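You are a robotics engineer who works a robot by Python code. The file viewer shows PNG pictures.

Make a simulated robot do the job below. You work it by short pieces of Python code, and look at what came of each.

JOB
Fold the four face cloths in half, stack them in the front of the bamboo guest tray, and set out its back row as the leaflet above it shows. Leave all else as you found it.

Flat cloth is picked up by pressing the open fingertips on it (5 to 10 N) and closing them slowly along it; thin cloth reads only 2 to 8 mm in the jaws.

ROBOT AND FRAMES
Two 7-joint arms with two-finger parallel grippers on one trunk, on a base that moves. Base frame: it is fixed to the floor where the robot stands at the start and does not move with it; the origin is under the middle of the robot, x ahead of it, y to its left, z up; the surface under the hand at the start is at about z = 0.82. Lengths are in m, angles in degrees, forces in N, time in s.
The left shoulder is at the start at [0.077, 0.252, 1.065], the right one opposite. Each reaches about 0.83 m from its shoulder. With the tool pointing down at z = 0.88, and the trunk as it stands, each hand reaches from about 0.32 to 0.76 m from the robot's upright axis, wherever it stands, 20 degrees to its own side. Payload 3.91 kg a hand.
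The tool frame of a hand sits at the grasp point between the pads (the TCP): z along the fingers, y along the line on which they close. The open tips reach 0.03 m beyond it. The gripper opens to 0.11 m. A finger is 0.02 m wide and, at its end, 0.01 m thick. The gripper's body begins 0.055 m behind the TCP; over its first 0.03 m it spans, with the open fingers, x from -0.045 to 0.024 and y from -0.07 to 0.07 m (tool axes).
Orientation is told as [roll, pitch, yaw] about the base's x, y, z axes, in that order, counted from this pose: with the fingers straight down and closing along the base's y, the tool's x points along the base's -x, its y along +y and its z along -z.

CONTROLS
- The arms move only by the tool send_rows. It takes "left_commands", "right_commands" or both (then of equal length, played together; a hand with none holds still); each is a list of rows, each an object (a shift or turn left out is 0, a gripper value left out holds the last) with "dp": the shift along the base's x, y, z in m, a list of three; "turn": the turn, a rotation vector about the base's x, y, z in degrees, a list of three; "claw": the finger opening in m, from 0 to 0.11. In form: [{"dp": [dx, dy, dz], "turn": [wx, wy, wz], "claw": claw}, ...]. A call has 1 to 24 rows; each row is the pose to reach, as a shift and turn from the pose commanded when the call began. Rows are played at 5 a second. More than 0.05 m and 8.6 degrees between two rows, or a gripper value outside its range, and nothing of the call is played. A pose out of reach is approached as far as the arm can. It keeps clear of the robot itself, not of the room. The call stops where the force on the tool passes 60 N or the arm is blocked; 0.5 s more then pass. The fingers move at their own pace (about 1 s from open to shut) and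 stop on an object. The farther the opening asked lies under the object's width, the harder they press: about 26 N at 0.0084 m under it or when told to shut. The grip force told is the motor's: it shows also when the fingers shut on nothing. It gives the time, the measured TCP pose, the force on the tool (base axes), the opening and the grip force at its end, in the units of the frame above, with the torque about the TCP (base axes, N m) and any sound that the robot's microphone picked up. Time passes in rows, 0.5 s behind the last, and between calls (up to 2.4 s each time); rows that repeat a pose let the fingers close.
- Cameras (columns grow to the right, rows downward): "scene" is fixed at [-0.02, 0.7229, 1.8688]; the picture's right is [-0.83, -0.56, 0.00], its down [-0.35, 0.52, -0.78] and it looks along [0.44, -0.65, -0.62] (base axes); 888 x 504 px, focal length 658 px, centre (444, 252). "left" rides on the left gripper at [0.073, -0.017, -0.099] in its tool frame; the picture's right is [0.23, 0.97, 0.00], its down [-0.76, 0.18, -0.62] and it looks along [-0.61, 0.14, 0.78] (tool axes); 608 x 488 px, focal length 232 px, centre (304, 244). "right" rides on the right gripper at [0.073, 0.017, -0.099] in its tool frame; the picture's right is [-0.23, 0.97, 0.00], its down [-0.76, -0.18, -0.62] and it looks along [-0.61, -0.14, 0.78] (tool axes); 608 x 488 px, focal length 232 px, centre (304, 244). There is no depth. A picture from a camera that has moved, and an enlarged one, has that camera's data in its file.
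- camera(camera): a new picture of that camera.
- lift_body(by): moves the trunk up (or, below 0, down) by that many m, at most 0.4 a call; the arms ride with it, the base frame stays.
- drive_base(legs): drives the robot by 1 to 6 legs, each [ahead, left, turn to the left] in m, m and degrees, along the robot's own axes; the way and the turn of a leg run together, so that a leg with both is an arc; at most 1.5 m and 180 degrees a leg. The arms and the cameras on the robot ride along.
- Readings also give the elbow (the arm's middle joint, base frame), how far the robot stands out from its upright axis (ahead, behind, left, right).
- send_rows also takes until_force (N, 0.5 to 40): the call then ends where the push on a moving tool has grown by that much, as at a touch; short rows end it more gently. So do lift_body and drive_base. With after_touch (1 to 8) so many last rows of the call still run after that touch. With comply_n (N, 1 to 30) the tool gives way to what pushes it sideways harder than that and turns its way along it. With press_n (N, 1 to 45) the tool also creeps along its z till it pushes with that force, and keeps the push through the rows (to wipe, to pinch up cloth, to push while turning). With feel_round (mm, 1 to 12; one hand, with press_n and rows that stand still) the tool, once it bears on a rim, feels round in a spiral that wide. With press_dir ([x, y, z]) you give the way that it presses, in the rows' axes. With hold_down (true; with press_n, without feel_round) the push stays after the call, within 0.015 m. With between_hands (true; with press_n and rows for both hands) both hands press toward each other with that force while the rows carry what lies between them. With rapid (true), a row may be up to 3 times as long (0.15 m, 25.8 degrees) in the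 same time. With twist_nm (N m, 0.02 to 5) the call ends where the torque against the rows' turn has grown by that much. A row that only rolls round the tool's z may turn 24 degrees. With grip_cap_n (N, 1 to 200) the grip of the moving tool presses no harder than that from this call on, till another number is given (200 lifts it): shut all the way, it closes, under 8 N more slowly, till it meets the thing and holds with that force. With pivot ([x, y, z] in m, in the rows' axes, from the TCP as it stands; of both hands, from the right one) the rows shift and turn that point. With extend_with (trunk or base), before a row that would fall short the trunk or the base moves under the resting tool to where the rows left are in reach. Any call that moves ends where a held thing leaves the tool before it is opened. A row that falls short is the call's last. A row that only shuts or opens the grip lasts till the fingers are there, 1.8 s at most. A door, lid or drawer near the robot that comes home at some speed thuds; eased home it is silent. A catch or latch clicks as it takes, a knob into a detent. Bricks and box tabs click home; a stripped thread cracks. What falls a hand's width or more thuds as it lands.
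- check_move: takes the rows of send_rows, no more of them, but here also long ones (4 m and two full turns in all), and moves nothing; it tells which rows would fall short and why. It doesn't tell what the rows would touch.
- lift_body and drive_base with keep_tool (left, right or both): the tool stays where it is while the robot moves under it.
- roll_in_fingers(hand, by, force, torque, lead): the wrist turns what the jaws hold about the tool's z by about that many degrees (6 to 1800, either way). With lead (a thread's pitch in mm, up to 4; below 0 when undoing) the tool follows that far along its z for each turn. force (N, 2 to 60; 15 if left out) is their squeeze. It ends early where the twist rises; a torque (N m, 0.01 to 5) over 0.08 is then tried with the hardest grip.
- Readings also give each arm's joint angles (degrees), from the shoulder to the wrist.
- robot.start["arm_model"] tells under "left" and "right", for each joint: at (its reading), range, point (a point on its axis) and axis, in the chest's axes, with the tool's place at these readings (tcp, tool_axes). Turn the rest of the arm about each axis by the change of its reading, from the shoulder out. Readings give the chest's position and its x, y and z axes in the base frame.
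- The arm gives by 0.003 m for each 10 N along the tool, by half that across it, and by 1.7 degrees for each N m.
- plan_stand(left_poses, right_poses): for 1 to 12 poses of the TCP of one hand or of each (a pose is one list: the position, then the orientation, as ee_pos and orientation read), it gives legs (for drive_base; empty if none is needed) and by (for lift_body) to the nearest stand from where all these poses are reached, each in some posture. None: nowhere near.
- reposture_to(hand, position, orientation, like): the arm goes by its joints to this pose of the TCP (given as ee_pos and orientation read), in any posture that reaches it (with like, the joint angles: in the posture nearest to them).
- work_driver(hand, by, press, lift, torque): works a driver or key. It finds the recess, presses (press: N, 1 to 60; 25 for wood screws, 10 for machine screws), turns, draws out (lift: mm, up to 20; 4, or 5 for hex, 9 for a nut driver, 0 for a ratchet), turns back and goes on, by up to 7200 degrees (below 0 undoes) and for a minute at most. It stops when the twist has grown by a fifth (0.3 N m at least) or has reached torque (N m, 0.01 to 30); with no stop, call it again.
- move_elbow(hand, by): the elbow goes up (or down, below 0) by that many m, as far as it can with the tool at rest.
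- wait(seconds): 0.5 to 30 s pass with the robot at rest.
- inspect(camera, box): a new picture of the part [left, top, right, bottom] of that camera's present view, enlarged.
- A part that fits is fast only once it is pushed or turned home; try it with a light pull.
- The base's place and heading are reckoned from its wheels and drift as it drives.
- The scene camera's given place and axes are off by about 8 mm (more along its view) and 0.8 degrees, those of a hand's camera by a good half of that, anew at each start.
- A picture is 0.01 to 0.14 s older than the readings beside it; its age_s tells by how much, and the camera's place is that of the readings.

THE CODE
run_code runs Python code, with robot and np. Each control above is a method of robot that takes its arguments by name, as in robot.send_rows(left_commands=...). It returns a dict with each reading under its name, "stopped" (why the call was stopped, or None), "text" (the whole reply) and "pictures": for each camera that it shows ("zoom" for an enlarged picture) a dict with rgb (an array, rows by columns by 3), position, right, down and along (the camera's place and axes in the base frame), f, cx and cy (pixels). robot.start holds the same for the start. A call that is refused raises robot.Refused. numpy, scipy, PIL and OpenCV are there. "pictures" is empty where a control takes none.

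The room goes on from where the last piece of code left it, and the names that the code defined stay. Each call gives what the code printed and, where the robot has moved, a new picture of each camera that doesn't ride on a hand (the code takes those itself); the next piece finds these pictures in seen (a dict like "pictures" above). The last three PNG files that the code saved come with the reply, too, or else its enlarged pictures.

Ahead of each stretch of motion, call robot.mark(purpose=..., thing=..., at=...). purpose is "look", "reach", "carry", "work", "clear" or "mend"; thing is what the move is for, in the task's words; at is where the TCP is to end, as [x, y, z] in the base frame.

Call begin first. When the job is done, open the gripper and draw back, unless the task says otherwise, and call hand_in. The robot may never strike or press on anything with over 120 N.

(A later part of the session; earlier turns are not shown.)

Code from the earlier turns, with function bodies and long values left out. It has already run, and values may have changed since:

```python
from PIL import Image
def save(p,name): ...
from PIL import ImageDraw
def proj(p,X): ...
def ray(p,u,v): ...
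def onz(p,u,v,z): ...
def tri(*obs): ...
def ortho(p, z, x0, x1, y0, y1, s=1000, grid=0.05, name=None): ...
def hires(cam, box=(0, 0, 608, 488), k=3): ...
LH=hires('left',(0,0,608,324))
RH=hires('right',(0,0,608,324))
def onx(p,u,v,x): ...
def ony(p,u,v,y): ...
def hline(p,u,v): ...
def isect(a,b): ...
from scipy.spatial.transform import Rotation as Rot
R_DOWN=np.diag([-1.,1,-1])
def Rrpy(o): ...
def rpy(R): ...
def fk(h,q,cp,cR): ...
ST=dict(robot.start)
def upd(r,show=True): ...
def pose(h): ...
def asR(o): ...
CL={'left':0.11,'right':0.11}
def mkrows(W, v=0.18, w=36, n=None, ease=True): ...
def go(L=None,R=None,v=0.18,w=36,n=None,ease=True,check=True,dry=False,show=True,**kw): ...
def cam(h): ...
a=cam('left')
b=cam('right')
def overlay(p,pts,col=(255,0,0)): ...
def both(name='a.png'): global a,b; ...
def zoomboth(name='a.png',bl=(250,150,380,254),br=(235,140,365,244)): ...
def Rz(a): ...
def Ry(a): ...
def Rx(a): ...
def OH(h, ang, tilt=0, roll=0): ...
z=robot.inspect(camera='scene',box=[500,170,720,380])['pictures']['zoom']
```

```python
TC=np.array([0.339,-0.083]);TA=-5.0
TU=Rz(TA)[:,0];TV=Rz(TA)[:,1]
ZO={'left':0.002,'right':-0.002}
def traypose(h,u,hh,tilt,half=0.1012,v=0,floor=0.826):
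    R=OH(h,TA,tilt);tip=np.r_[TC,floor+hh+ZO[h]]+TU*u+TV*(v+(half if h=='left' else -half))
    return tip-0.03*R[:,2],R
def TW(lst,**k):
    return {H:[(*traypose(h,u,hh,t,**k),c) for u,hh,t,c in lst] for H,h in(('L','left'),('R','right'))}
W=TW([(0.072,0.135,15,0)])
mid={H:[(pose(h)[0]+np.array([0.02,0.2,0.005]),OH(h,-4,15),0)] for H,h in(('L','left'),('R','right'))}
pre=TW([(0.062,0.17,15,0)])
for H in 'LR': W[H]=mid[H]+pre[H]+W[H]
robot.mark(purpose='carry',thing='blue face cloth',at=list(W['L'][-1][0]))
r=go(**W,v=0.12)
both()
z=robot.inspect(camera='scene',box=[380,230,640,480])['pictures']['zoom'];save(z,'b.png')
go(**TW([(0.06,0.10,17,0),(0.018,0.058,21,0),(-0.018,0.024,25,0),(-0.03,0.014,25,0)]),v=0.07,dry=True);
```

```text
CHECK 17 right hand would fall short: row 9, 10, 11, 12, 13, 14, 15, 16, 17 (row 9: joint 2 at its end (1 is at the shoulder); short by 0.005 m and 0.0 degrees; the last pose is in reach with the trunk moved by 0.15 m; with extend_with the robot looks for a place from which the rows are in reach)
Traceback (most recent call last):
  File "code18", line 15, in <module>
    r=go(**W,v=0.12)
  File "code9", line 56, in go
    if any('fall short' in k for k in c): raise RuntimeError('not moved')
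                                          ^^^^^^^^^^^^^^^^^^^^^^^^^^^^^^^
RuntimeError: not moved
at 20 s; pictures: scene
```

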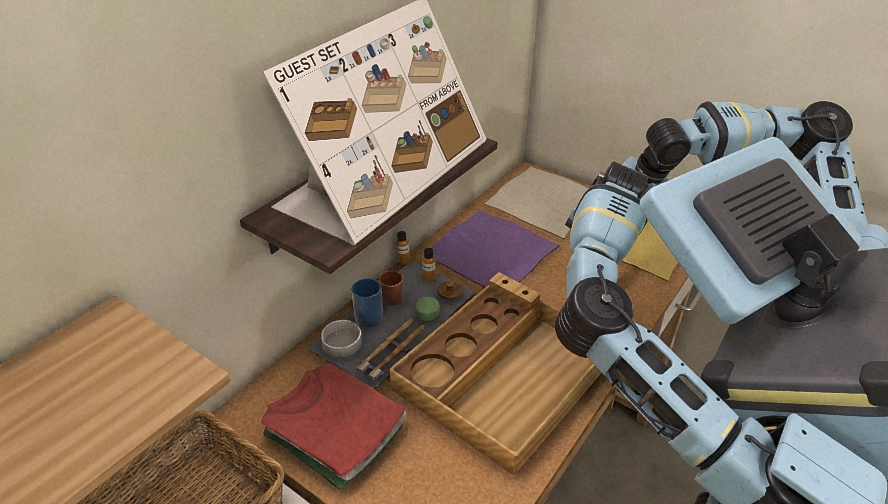

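```python
print(robot.plan_stand(left_poses=[[*p,*rpy(R)] for p,R,c in W['L'][1:]],right_poses=[[*p,*rpy(R)] for p,R,c in W['R'][1:]])['text'])
# test the same rows as they would be after a step of dy to the left
for dy in(0.2,0.24,0.28):
    sh=np.array([0,dy,0])
    W2=TW([(0.062,0.17,15,0),(0.072,0.135,15,0),(0.06,0.10,17,0),(0.018,0.058,21,0),(-0.018,0.024,25,0),(-0.03,0.014,25,0)])
    W2={H:[(p-sh,R,c) for p,R,c in W2[H]] for H in W2}
    print(dy,end=' ');go(**W2,v=0.12,dry=True)
```

```text
legs: [[0.075, -0.075, 0.0]]
by: 0.1
0.2 CHECK 16 every row is in reach
0.24 CHECK 15 every row is in reach
0.28 CHECK 14 every row is in reach
at 21 s; pictures: scene
```

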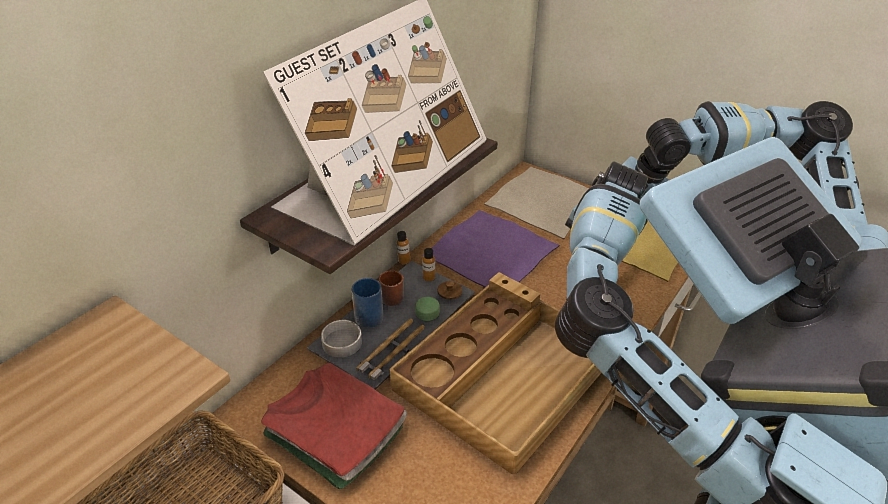

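```python
W=TW([(0.058,0.168,15,0),(0.070,0.132,15,0)])
robot.mark(purpose='carry',thing='blue face cloth',at=list(W['L'][-1][0]))
r=upd(robot.drive_base(legs=[[0,0.22,0]]))
r=go(**W,v=0.10)
both()
z=robot.inspect(camera='scene',box=[380,230,640,480])['pictures']['zoom'];save(z,'b.png')
```

```text
t 24.1 stopped: None
  left [0.3423, -0.0831, 1.028] [15.1, 0.2, -93.4] F [0.4, -0.7, -0.8] w 0.0059 3.0 elb [0.211, 0.213, 1.1601] q [138.6, -7.1, -84.8, 70.7, 89.8, -94.5, -15.2]
  right [0.3293, -0.2858, 1.0237] [-14.5, 0.0, 86.4] F [-0.1, 0.7, -0.3] w 0.0065 20.5 elb [0.0421, -0.4761, 1.2198] q [-6.1, 125.7, 49.2, 110.1, 106.4, -75.5, -40.8]
t 26.7 stopped: None
  left [0.4095, 0.0132, 0.9885] [15.2, 0.0, -95.0] F [0.5, -0.4, -0.9] w 0.0059 3.6 elb [0.2269, 0.293, 1.13] q [133.1, 6.6, -87.0, 75.2, 85.9, -90.2, -26.0]
  right [0.3917, -0.1881, 0.9847] [-15.0, 0.0, 84.9] F [0.2, 0.6, -0.3] w 0.0065 20.5 elb [0.1309, -0.4041, 1.2131] q [-22.5, 142.0, 59.0, 99.6, 102.8, -71.1, -30.4]
  | ["left joints allow a turn about the tool's z of: [140.0, -200.0]", "right joints allow a turn about the tool's z of: [200.0, -140.0]"]
at 27 s; pictures: scene, a.png, b.png
```

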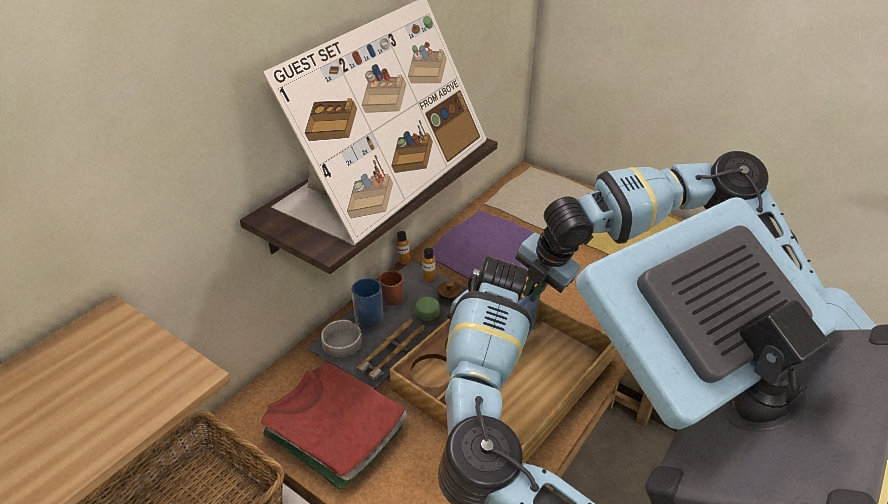

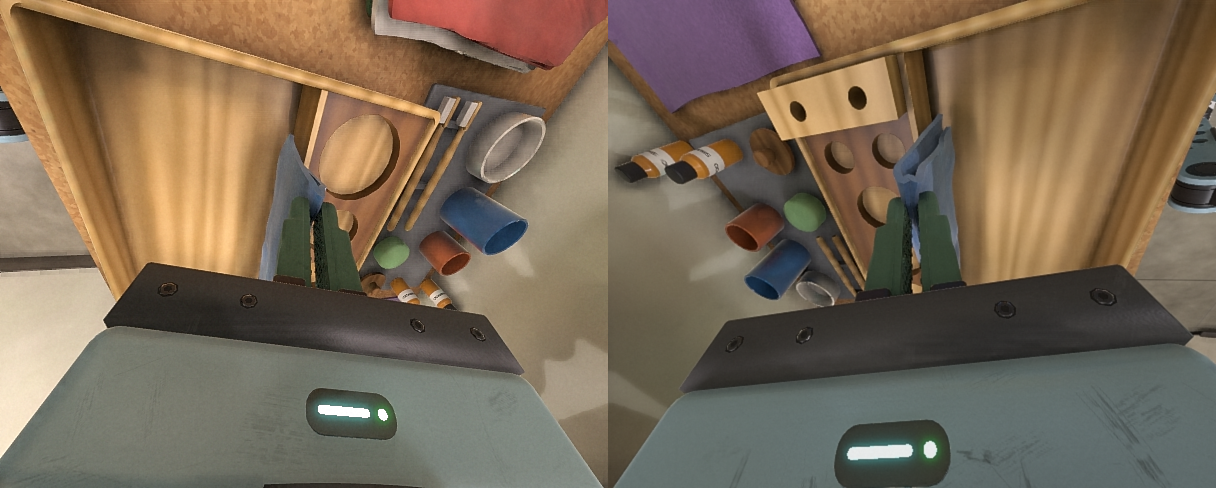

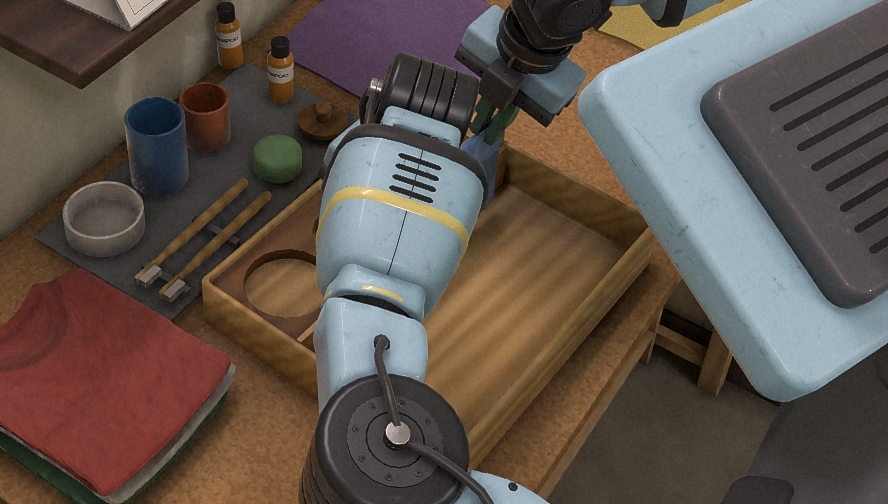

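```python
def drawtray(I,x1,y1,s):
    D=ImageDraw.Draw(I)
    c=[TC+TU[:2]*u+TV[:2]*v for u,v in((-.086,-.172),(-.086,.172),(.086,.172),(.086,-.172),(-.086,-.172))]
    D.line([((y1-p[1])*s,(x1-p[0])*s) for p in c],fill=(255,0,0));return np.asarray(I)
V1=(a,b)
Image.fromarray(np.hstack([drawtray(ortho(a,0.875,0.2,0.6,-0.1,0.15,s=2000),0.6,0.15,2000),drawtray(ortho(b,0.875,0.2,0.6,-0.32,-0.07,s=2000),0.6,-0.07,2000)])).save('a.png')
```

```text
at 27 s; pictures: a.png
```

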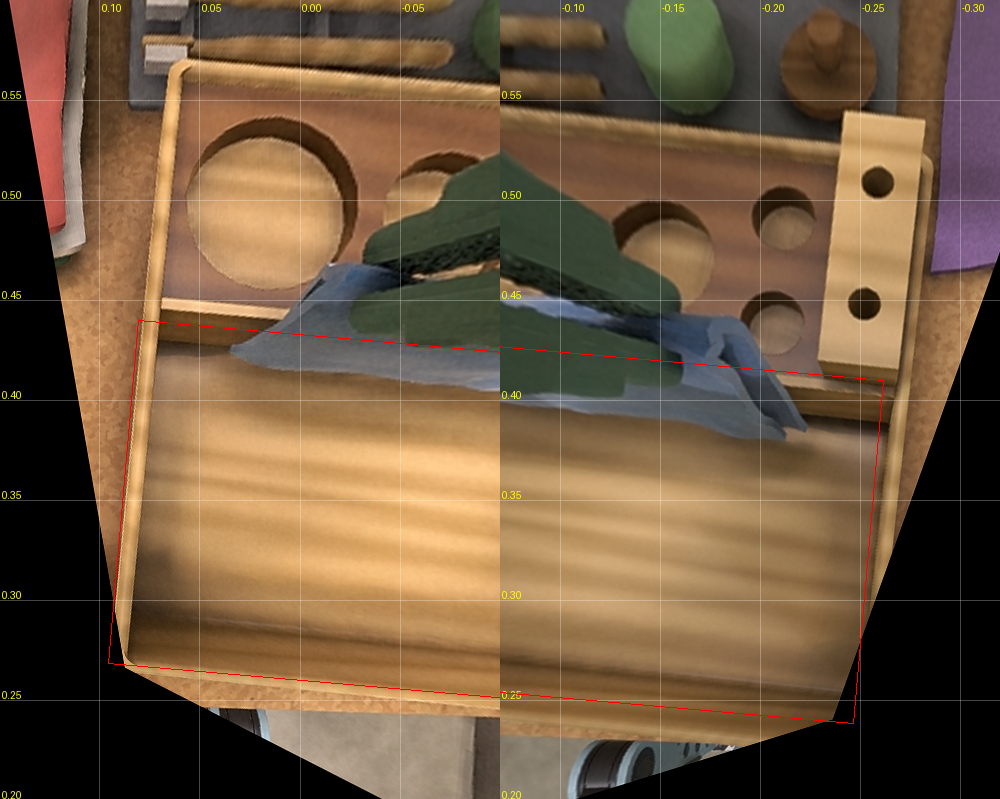

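```python
TC=np.array([0.338,-0.089])
W=TW([(0.06,0.10,17,0),(0.018,0.058,21,0),(-0.018,0.024,25,0),(-0.03,0.014,25,0)])
robot.mark(purpose='carry',thing='blue face cloth',at=list(W['L'][-1][0]))
r=go(**W,v=0.07)
both()
z=robot.inspect(camera='scene',box=[380,230,640,480])['pictures']['zoom'];save(z,'b.png')
```

```text
t 30.4 stopped: None
  left [0.3042, 0.0159, 0.8703] [24.6, 0.0, -94.9] F [1.3, 0.1, -0.8] w 0.0059 2.9 elb [0.23, 0.329, 1.0829] q [125.8, 12.7, -97.6, 109.2, 66.5, -83.8, 4.6]
  right [0.2873, -0.1861, 0.866] [-24.9, 0.1, 85.2] F [0.0, 0.4, 0.5] w 0.0063 20.4 elb [0.1191, -0.4401, 1.177] q [-26.9, 134.6, 48.7, 132.2, 66.6, -62.3, 5.3]
  | ["left joints allow a turn about the tool's z of: [180.0, -190.0]", "right joints allow a turn about the tool's z of: [180.0, -180.0]"]
at 30 s; pictures: scene, a.png, b.png
```

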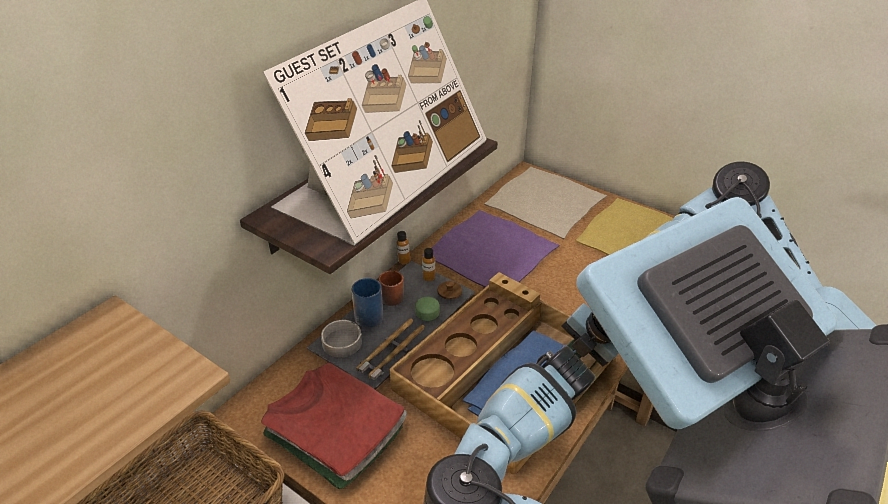

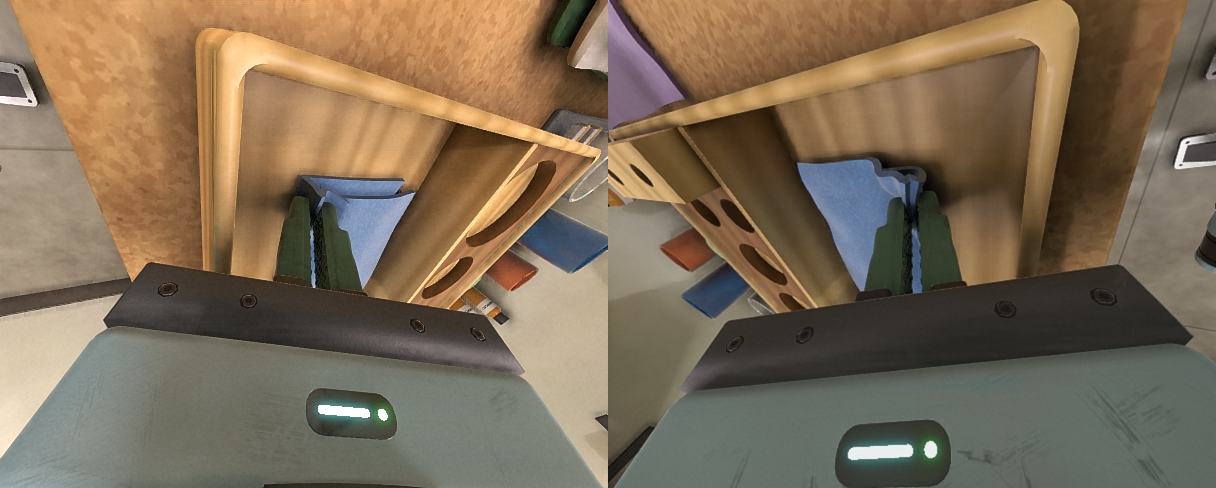

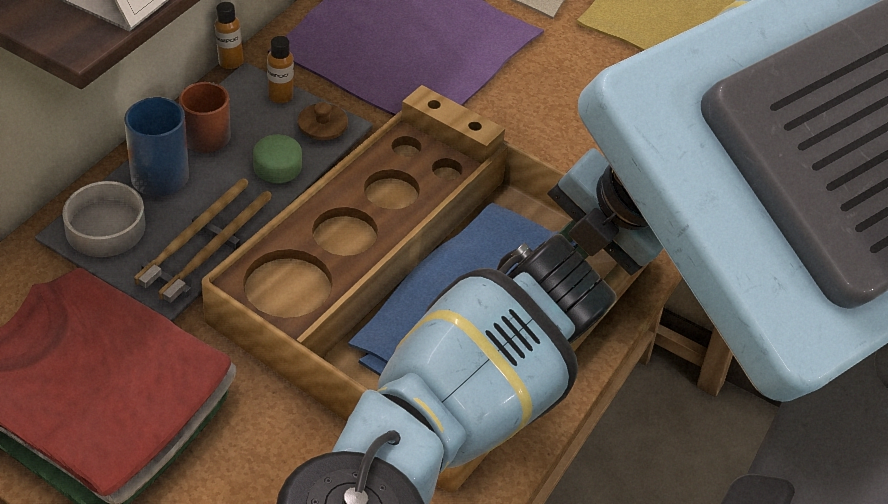

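```python
zoomboth('b.png',(230,130,430,290),(170,120,370,280))
W=TW([(-0.031,0.016,25,0.022),(-0.040,0.024,23,0.024),(-0.050,0.040,20,0.024),(-0.05,0.075,12,0.03),(-0.02,0.16,0,0.055)])
robot.mark(purpose='clear',thing='blue face cloth',at=list(W['L'][-1][0]))
rows=[{'dp':[0,0,0.001],'claw':0.022},{'dp':[0,0,0.002],'claw':0.022}]
r=upd(robot.send_rows(left_commands=rows,right_commands=rows));CL['left']=CL['right']=0.022
zoomboth('c.png',(230,130,430,290),(170,120,370,280))
```

```text
t 31.1 stopped: None
  left [0.3042, 0.0159, 0.8714] [24.6, 0.0, -94.9] F [1.4, 0.6, -1.1] w 0.022 0.2 elb [0.23, 0.329, 1.0829] q [125.8, 12.7, -97.4, 109.2, 66.6, -83.9, 4.5]
  right [0.287, -0.1859, 0.8674] [-24.8, 0.1, 85.2] F [0.1, -0.3, 0.0] w 0.0223 0.2 elb [0.118, -0.4399, 1.1781] q [-26.7, 134.5, 48.7, 132.2, 66.9, -62.4, 5.2]
  | ["left joints allow a turn about the tool's z of: [180.0, -190.0]", "right joints allow a turn about the tool's z of: [180.0, -180.0]"]
at 31 s; pictures: scene, b.png, c.png
```

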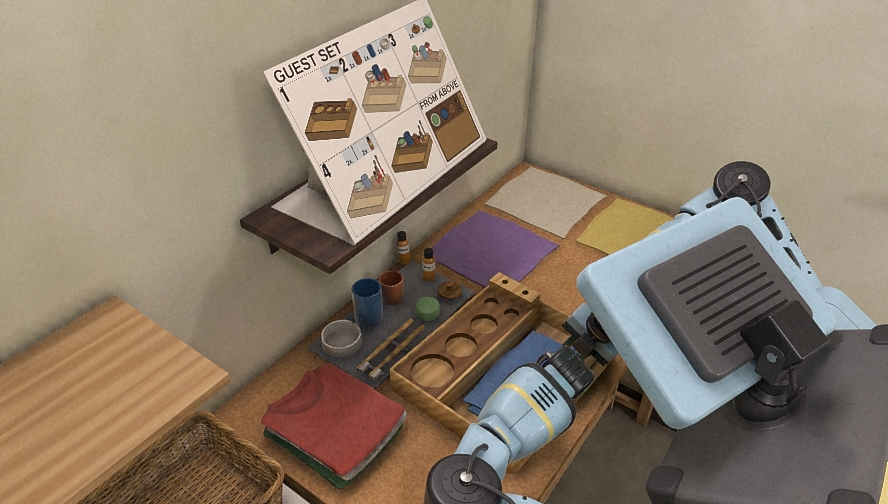

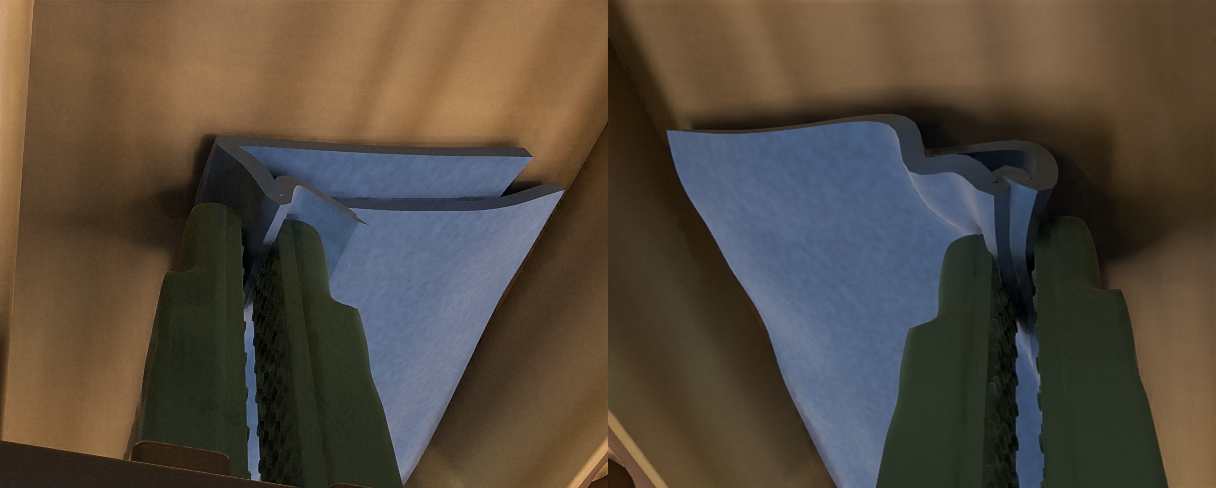

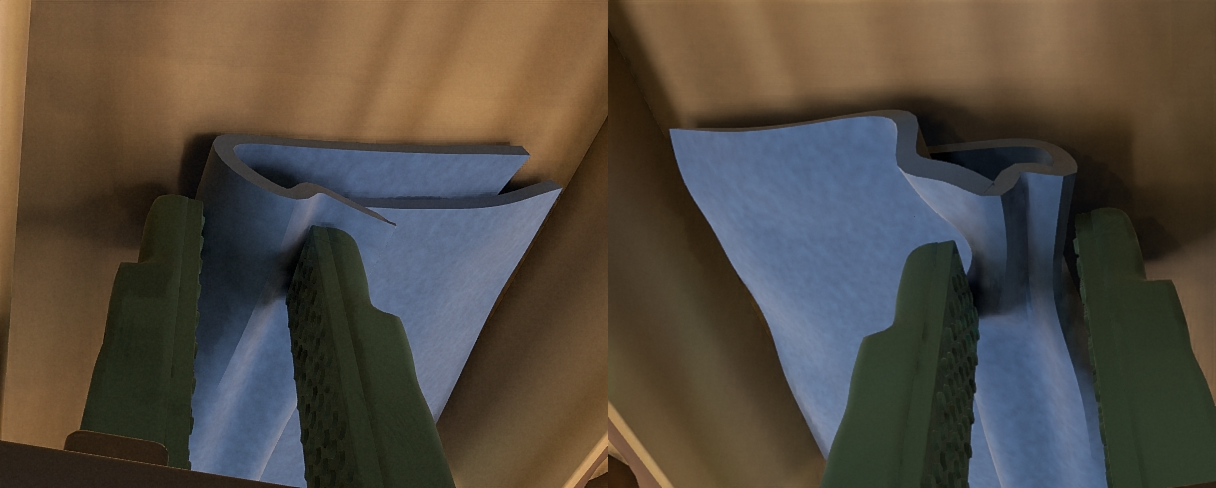

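```python
W=TW([(-0.042,0.019,22,0.022),(-0.053,0.032,17,0.022),(-0.052,0.07,10,0.03),(-0.03,0.15,0,0.055)])
r=go(**W,v=0.07)
both()
z=robot.inspect(camera='scene',box=[380,230,640,480])['pictures']['zoom'];save(z,'b.png')
Image.fromarray(np.hstack([drawtray(ortho(a,0.832,0.2,0.5,-0.15,0.15,s=2000),0.5,0.15,2000),drawtray(ortho(b,0.832,0.2,0.5,-0.32,-0.02,s=2000),0.5,-0.02,2000)])).save('c.png')
```

```text
t 34.4 stopped: None
  left [0.3173, 0.0145, 1.0083] [0.3, 0.0, -95.2] F [-0.2, -0.1, -0.2] w 0.0558 0.0 elb [0.2249, 0.303, 1.1371] q [133.7, 8.3, -82.2, 84.2, 100.4, -100.4, -17.2]
  right [0.2995, -0.1877, 1.0045] [0.0, 0.0, 85.0] F [-0.2, 0.0, 0.0] w 0.0533 0.0 elb [0.1039, -0.4251, 1.2249] q [-17.4, 137.4, 60.3, 108.2, 117.4, -81.7, -29.5]
  | ["left joints allow a turn about the tool's z of: [150.0, -210.0]", "right joints allow a turn about the tool's z of: [210.0, -150.0]"]
at 34 s; pictures: scene, a.png, b.png, c.png
```

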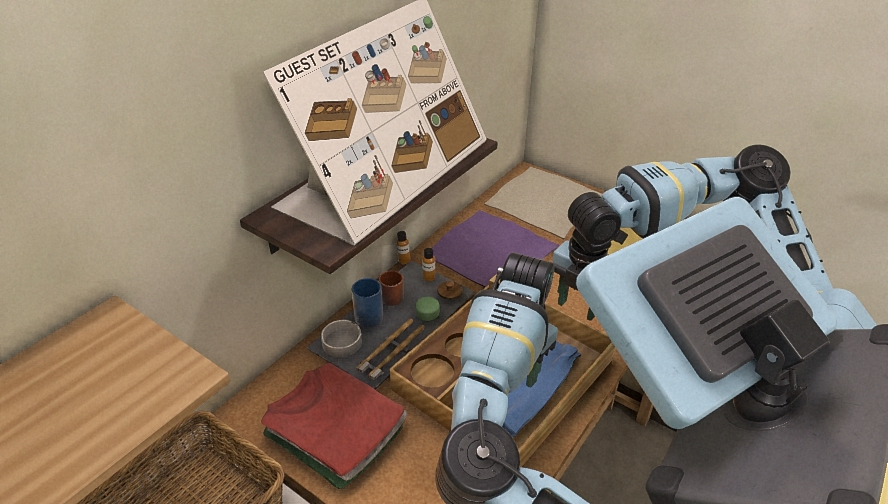

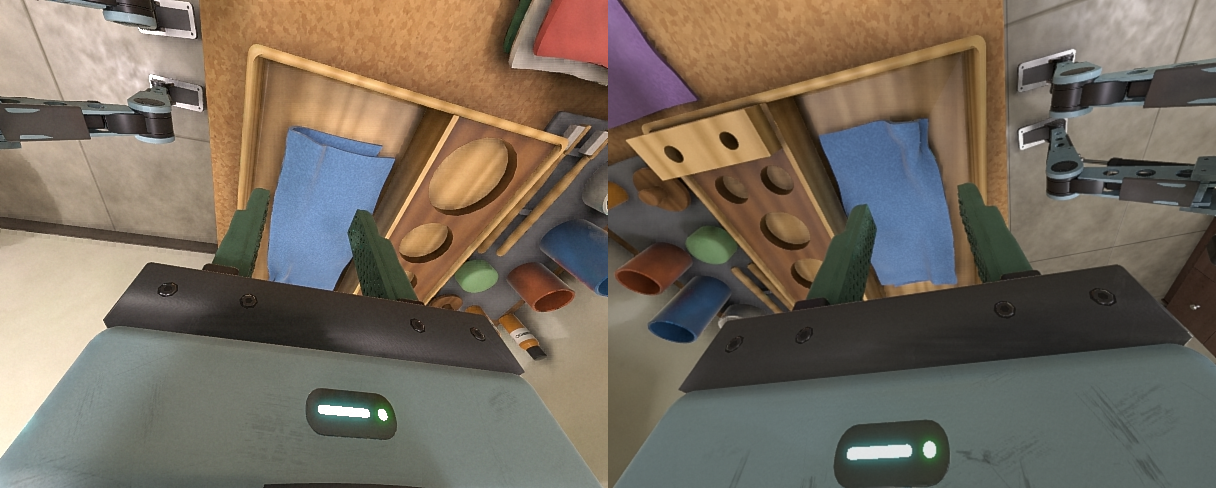

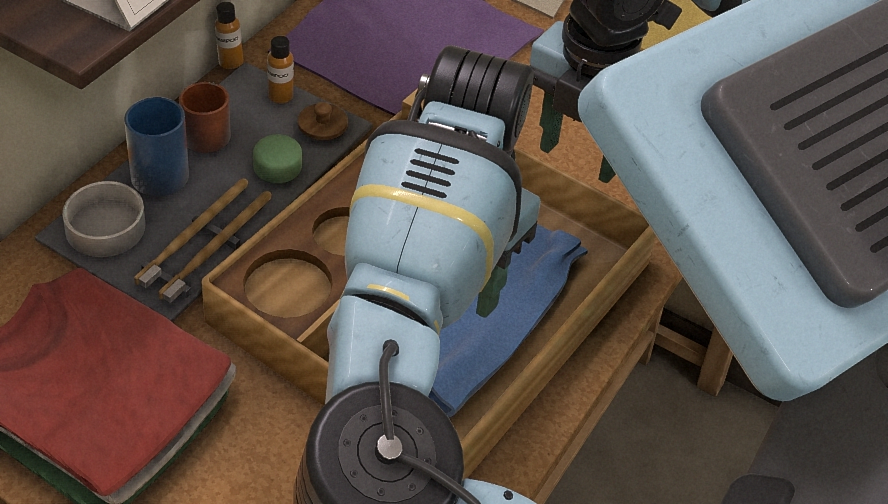

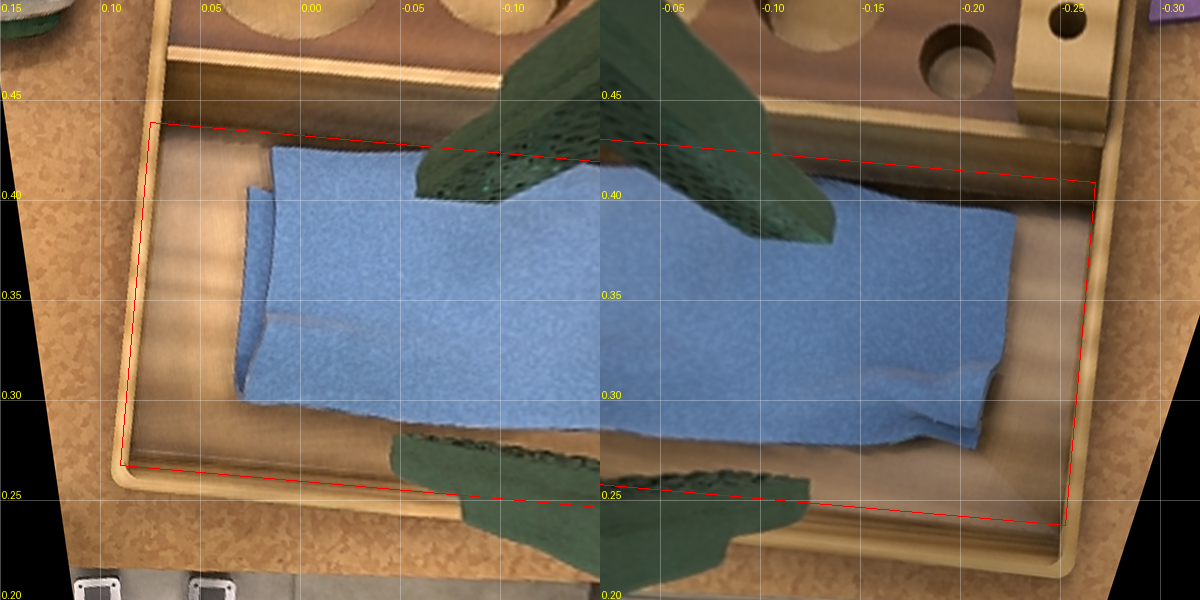

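```python
zoomboth('a.png',(265,105,410,222),(200,95,345,212))
z=robot.inspect(camera='scene',box=[490,330,600,440])['pictures']['zoom'];save(z,'b.png')
```

```text
at 34 s; pictures: a.png, b.png
```

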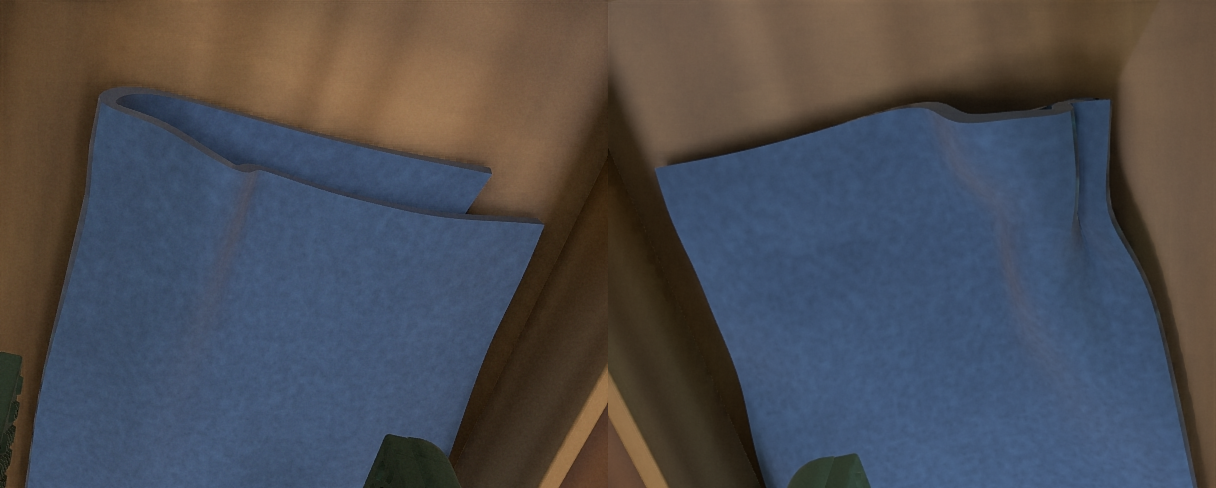

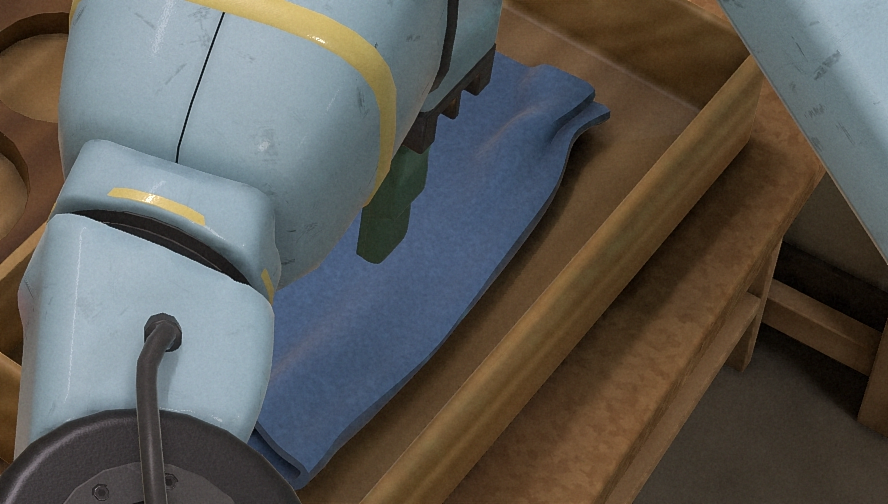

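```python
def OF(yaw,tilt): return Rz(yaw)@Ry(-tilt)@R_DOWN   # fingers lean toward heading yaw, closing across it
def tip2tcp(tip,R): return np.asarray(tip,float)-0.03*R[:,2]
Rs=OF(-3,25)
robot.mark(purpose='reach',thing='purple face cloth',at=list(tip2tcp([0.525,-0.418,0.827],Rs)))
r=go(R=[([0.42,-0.36,0.98],Rz(-2)@Ry(-15)@Rz(30)@R_DOWN,0.10),(tip2tcp([0.52,-0.418,0.86],Rs),Rs,0.11)],v=0.18)
b=cam('right');save(b,'a.png')
ortho(b,0.822,0.3,0.8,-0.7,-0.2,s=1600,name='b.png')
```

```text
t 37.8 stopped: None
  left [0.3171, 0.0141, 1.0085] [0.3, 0.0, -95.2] F [0.0, 0.1, -0.6] w 0.0558 0.1 elb [0.2249, 0.303, 1.1371] q [133.8, 8.2, -82.1, 84.2, 100.4, -100.5, -17.1]
  right [0.5079, -0.417, 0.8868] [-0.1, -24.9, -3.2] F [-0.2, 0.2, 0.0] w 0.1084 0.1 elb [0.1309, -0.4451, 1.135] q [-36.6, 133.5, 48.9, 67.3, 105.8, -49.5, 18.8]
  | ["right joints allow a turn about the tool's z of: [160.0, -190.0]"]
at 38 s; pictures: scene, a.png, b.png
```

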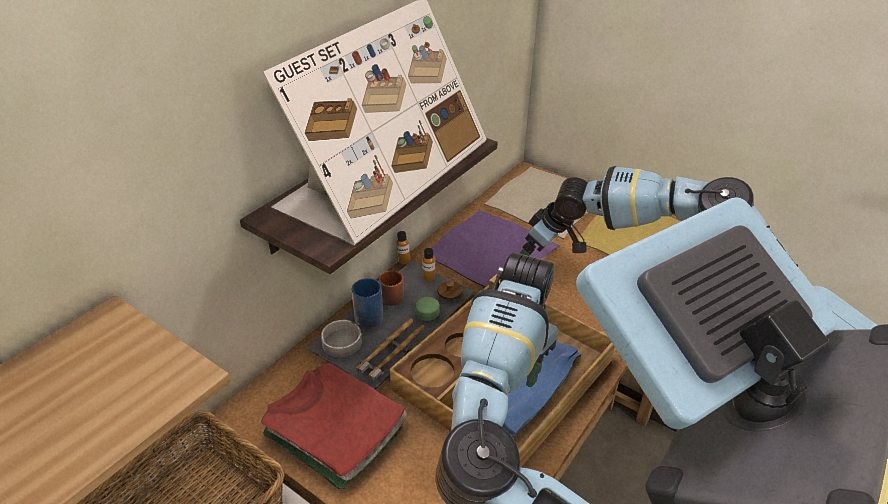

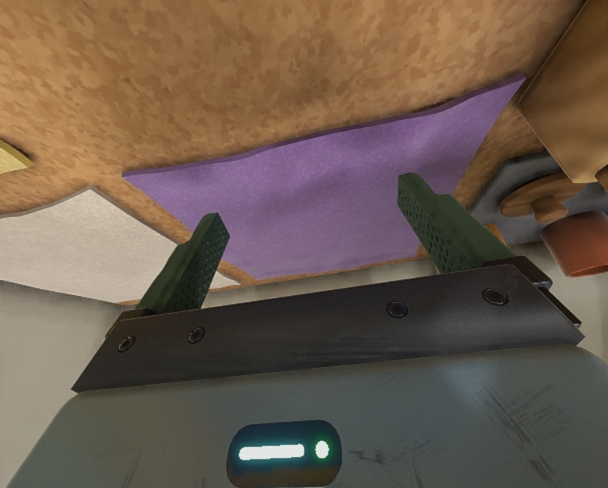

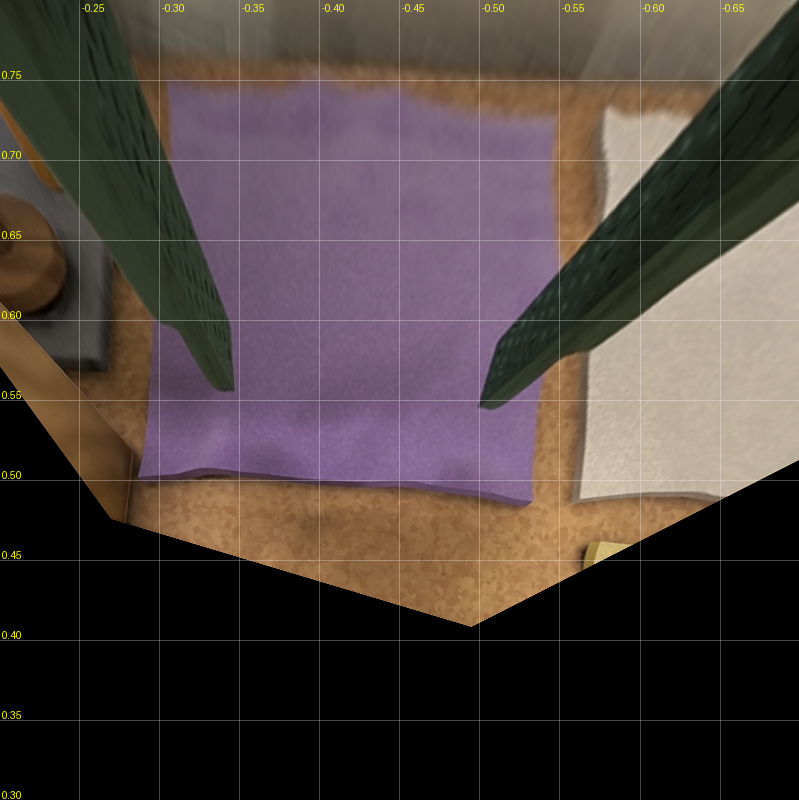

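```python
def slide(h,dxy0,drop,D,turn=(0,0,0),n=17,press=4,pre=6,claw=0.11,dry=False,pivot=None):
    fr=[0.4,0.78,1,1,1,1,1,1][:pre]
    rows=[{'dp':[dxy0[0]*f,dxy0[1]*f,-drop*f],'claw':claw} for f in fr]
    sp=np.minimum(1,np.minimum(np.arange(n)+1,n-np.arange(n))/3);s=np.cumsum(sp)/sp.sum()
    for f in s: rows.append({'dp':[float(dxy0[0]+D[0]*f),float(dxy0[1]+D[1]*f),-drop],'turn':[float(t*f) for t in turn],'claw':claw})
    c=robot.check_move(**{h+'_commands':rows});print(c['text'])
    if dry or any('fall short' in k for k in c): return
    kw={} if pivot is None else {'pivot':pivot}
    CL[h]=claw
    return upd(robot.send_rows(**{h+'_commands':rows},press_n=press,press_dir=[0,0,-1],**kw))
robot.mark(purpose='carry',thing='purple face cloth',at=[0.238,-0.406,0.851])
r=slide('right',(0.006,0.003),0.027,(-0.276,0.008),n=18)
b=cam('right');save(b,'a.png')
```

```text
every row is in reach
t 43.0 stopped: None
  left [0.3171, 0.0145, 1.0085] [0.3, 0.0, -95.2] F [-0.2, 0.1, -0.4] w 0.0558 0.1 elb [0.2248, 0.3028, 1.136] q [133.8, 8.3, -82.1, 84.2, 100.4, -100.5, -17.1]
  right [0.2387, -0.4054, 0.8518] [0.1, -25.7, -3.3] F [4.1, -0.1, 5.4] w 0.1084 0.0 elb [-0.115, -0.547, 1.0131] q [-6.0, 79.0, 34.8, 130.9, 65.1, -72.3, 39.1]
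  | ["right joints allow a turn about the tool's z of: [160.0, -210.0]"]
at 43 s; pictures: scene, a.png
```

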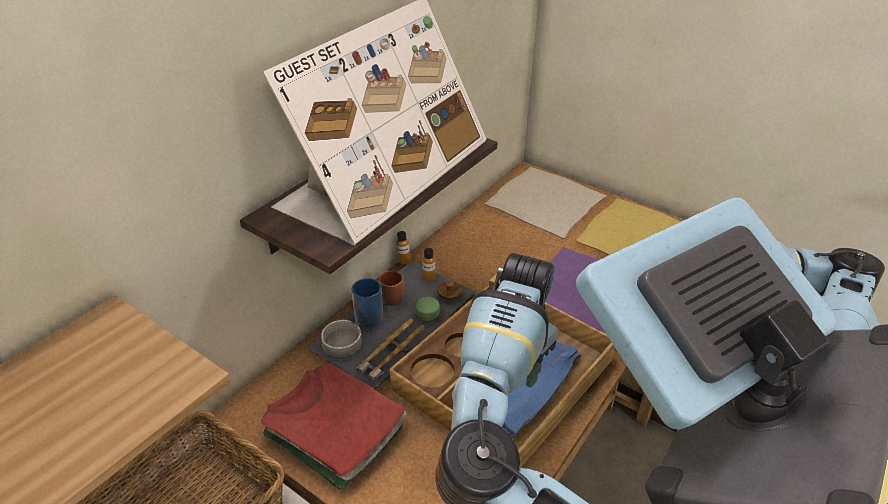

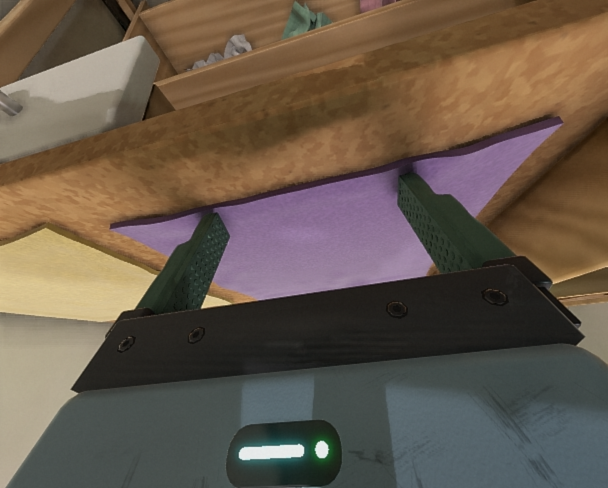

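```python
robot.mark(purpose='reach',thing='purple face cloth',at=[0.35,-0.315,0.86])
pl=pose('left')[0]
r=go(L=[(pl+[0.005,-0.01,-0.005],OH('left',-4.5),0.048),([0.35,-0.097,0.955],OH('left',-3),0.045)],
     R=[([0.245,-0.40,0.895],OF(2,22),0.10),([0.339,-0.299,0.951],OH('right',-3),0.045)])
print(r['stands out'],r['robot x, y, heading'])
```

```text
CHECK 16 left hand would fall short: row 16 (row 16: the arm would meet the robot's body; short by 0.003 m and 0.0 degrees; the last pose is in reach with the trunk moved by 0.05 m; with extend_with the robot looks for a place from which the rows are in reach)
Traceback (most recent call last):
  File "code28", line 4, in <module>
    r=go(L=[(pl+[0.005,-0.01,-0.005],OH('left',-4.5),0.048),([0.35,-0.097,0.955],OH('left',-3),0.045)],
  File "code9", line 56, in go
    if any('fall short' in k for k in c): raise RuntimeError('not moved')
                                          ^^^^^^^^^^^^^^^^^^^^^^^^^^^^^^^
RuntimeError: not moved
at 43 s; pictures: scene
```

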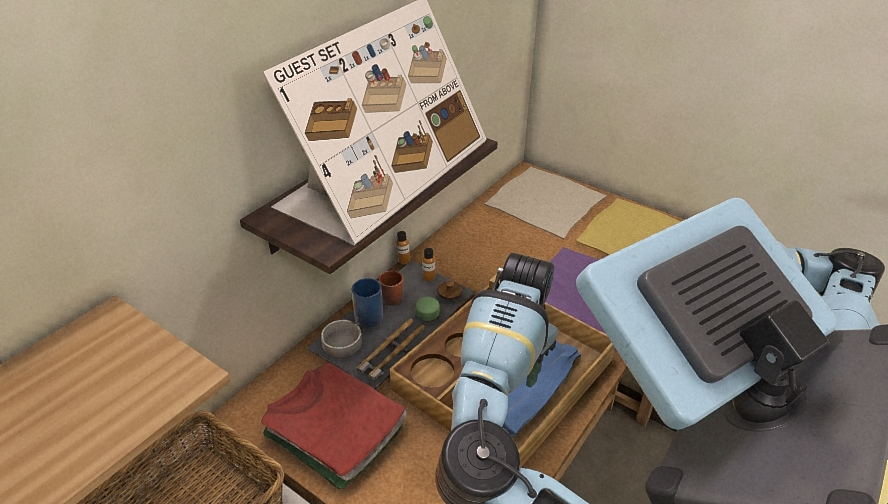

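```python
r=go(L=[(pl+[0.005,-0.01,-0.005],OH('left',-4.5),0.048),([0.348,-0.085,0.945],OH('left',-3),0.045)],
     R=[([0.245,-0.40,0.895],OF(2,22),0.10),([0.339,-0.29,0.941],OH('right',-3),0.045)])
print(r['stands out'],r['robot x, y, heading'])
```

```text
t 46.8 stopped: None
  left [0.3483, -0.085, 0.9451] [-0.2, -0.1, -92.8] F [-0.2, -0.2, 0.1] w 0.0448 0.0 elb [0.2179, 0.193, 1.1049] q [128.9, -10.7, -86.6, 58.8, 94.8, -95.2, -22.5]
  right [0.3378, -0.2905, 0.9384] [0.0, 0.8, 87.1] F [0.2, -0.1, 0.2] w 0.0454 0.1 elb [0.0889, -0.4581, 1.194] q [-19.4, 130.3, 47.9, 101.5, 111.2, -76.1, -47.3]
  | ["left joints allow a turn about the tool's z of: [150.0, -190.0]", "right joints allow a turn about the tool's z of: [230.0, -120.0]"]
[0.59, 0.31, 0.32, 0.57] [-0.1797, 0.0312, -0.4]
at 47 s; pictures: scene
```

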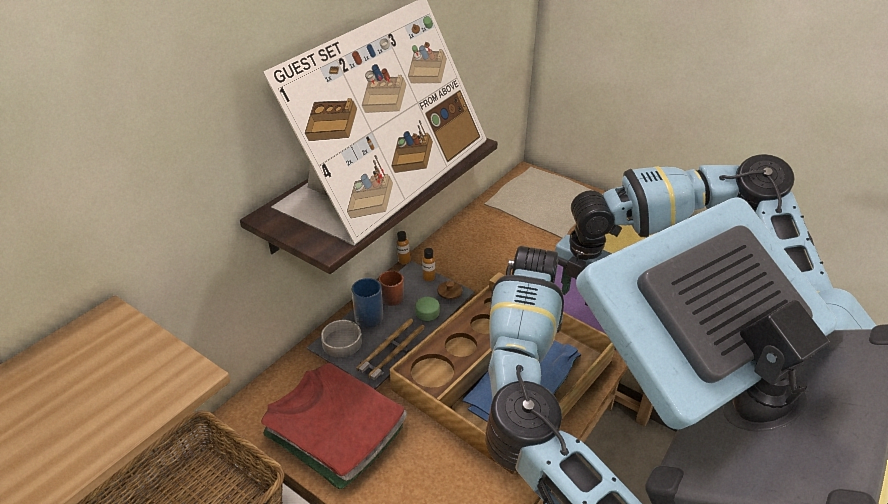

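```python
r=upd(robot.drive_base(legs=[[0,-0.22,0]]));print(r['robot x, y, heading'])
def lookcloth(name='b.png',z=0.822):
    global a,b
    a=hires('left',(0,0,608,324),2);b=hires('right',(0,0,608,324),2)
    Image.fromarray(np.hstack([np.asarray(ortho(a,z,0.18,0.52,-0.5,-0.24,s=2500,grid=0.02)),np.asarray(ortho(b,z,0.18,0.52,-0.6,-0.34,s=2500,grid=0.02))])).save(name)
lookcloth()
```

```text
t 49.4 stopped: None
  left [0.3488, -0.3008, 0.9454] [-0.1, -0.2, -92.7] F [0.1, -0.1, -0.1] w 0.0448 0.0 elb [0.2171, -0.024, 1.105] q [128.9, -10.7, -86.6, 58.8, 94.8, -95.2, -22.5]
  right [0.3381, -0.5065, 0.9385] [0.0, 0.8, 87.1] F [0.2, 0.3, 0.5] w 0.0454 0.0 elb [0.0899, -0.675, 1.194] q [-19.4, 130.3, 47.9, 101.6, 111.2, -76.1, -47.2]
[-0.1794, -0.1852, -0.2]
at 49 s; pictures: scene, b.png
```

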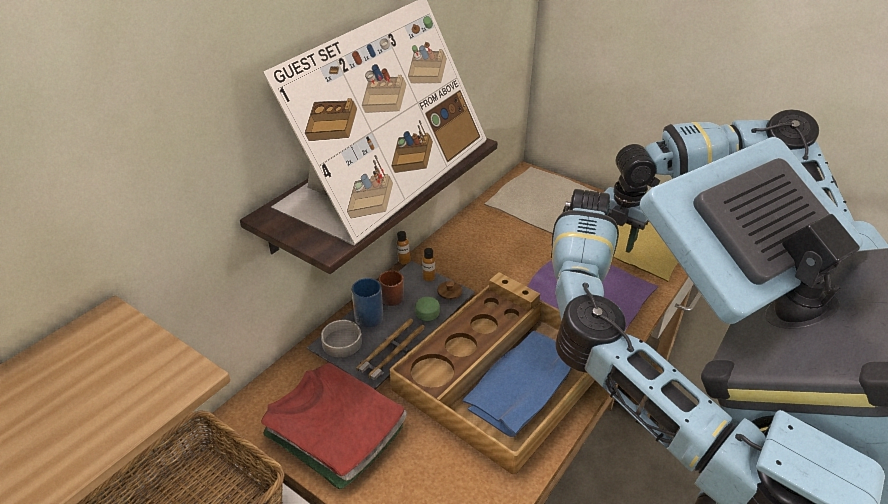

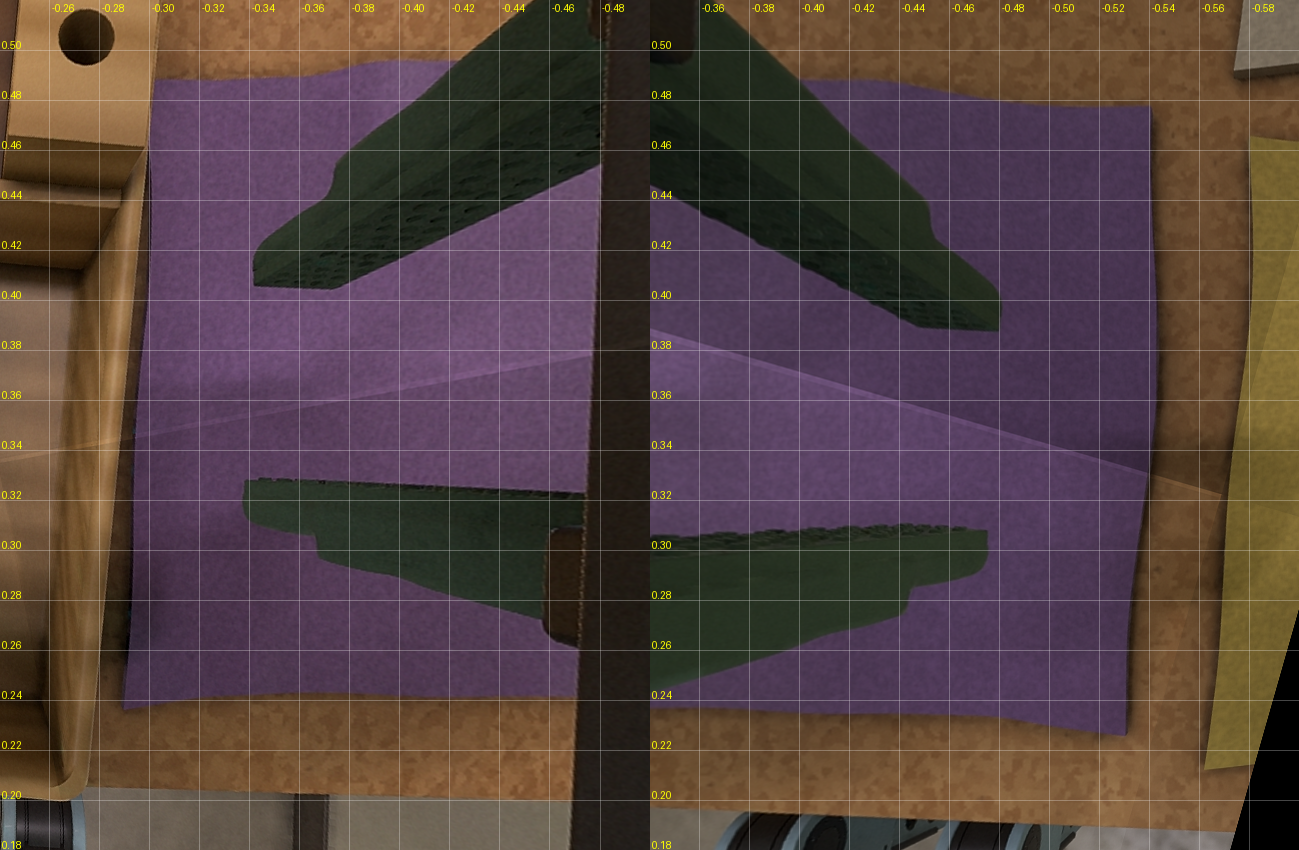

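```python
def crop(p,u,v,r=70,k=4):
    I=Image.fromarray(np.asarray(p['rgb']).astype(np.uint8)).crop((u-r,v-r,u+r,v+r)).resize((2*r*k,2*r*k),Image.BICUBIC)
    A=np.clip((np.asarray(I)/255.)**0.6*255,0,255).astype(np.uint8);I=Image.fromarray(A);D=ImageDraw.Draw(I,'RGBA')
    for t in range(-r,r):
        if (u+t)%20==0: D.line([((t+r)*k,0),((t+r)*k,8)],fill=(255,255,0));D.text(((t+r)*k+2,8),str(u+t),fill=(255,255,0))
        if (v+t)%20==0: D.line([(0,(t+r)*k),(8,(t+r)*k)],fill=(255,255,0));D.text((9,(t+r)*k-4),str(v+t),fill=(255,255,0))
    return np.asarray(I)
Image.fromarray(np.vstack([np.hstack([crop(LH,670,590),crop(LH,1180,690)]),np.hstack([crop(RH,660,680),crop(RH,1210,575)])])).save('a.png')
ZL=robot.inspect(camera='left',box=[250,170,370,266])['pictures']['zoom'];ZR=robot.inspect(camera='right',box=[245,165,365,261])['pictures']['zoom']
g=lambda p:np.clip((np.asarray(p['rgb'])/255.)**0.6*255,0,255).astype(np.uint8)
Image.fromarray(np.hstack([g(ZL),g(ZR)])).save('b.png');print(ZL['rgb'].shape,ZR['rgb'].shape)
STZ=dict(ST)
```

```text
(488, 608, 3) (488, 608, 3)
at 49 s; pictures: a.png, b.png
```

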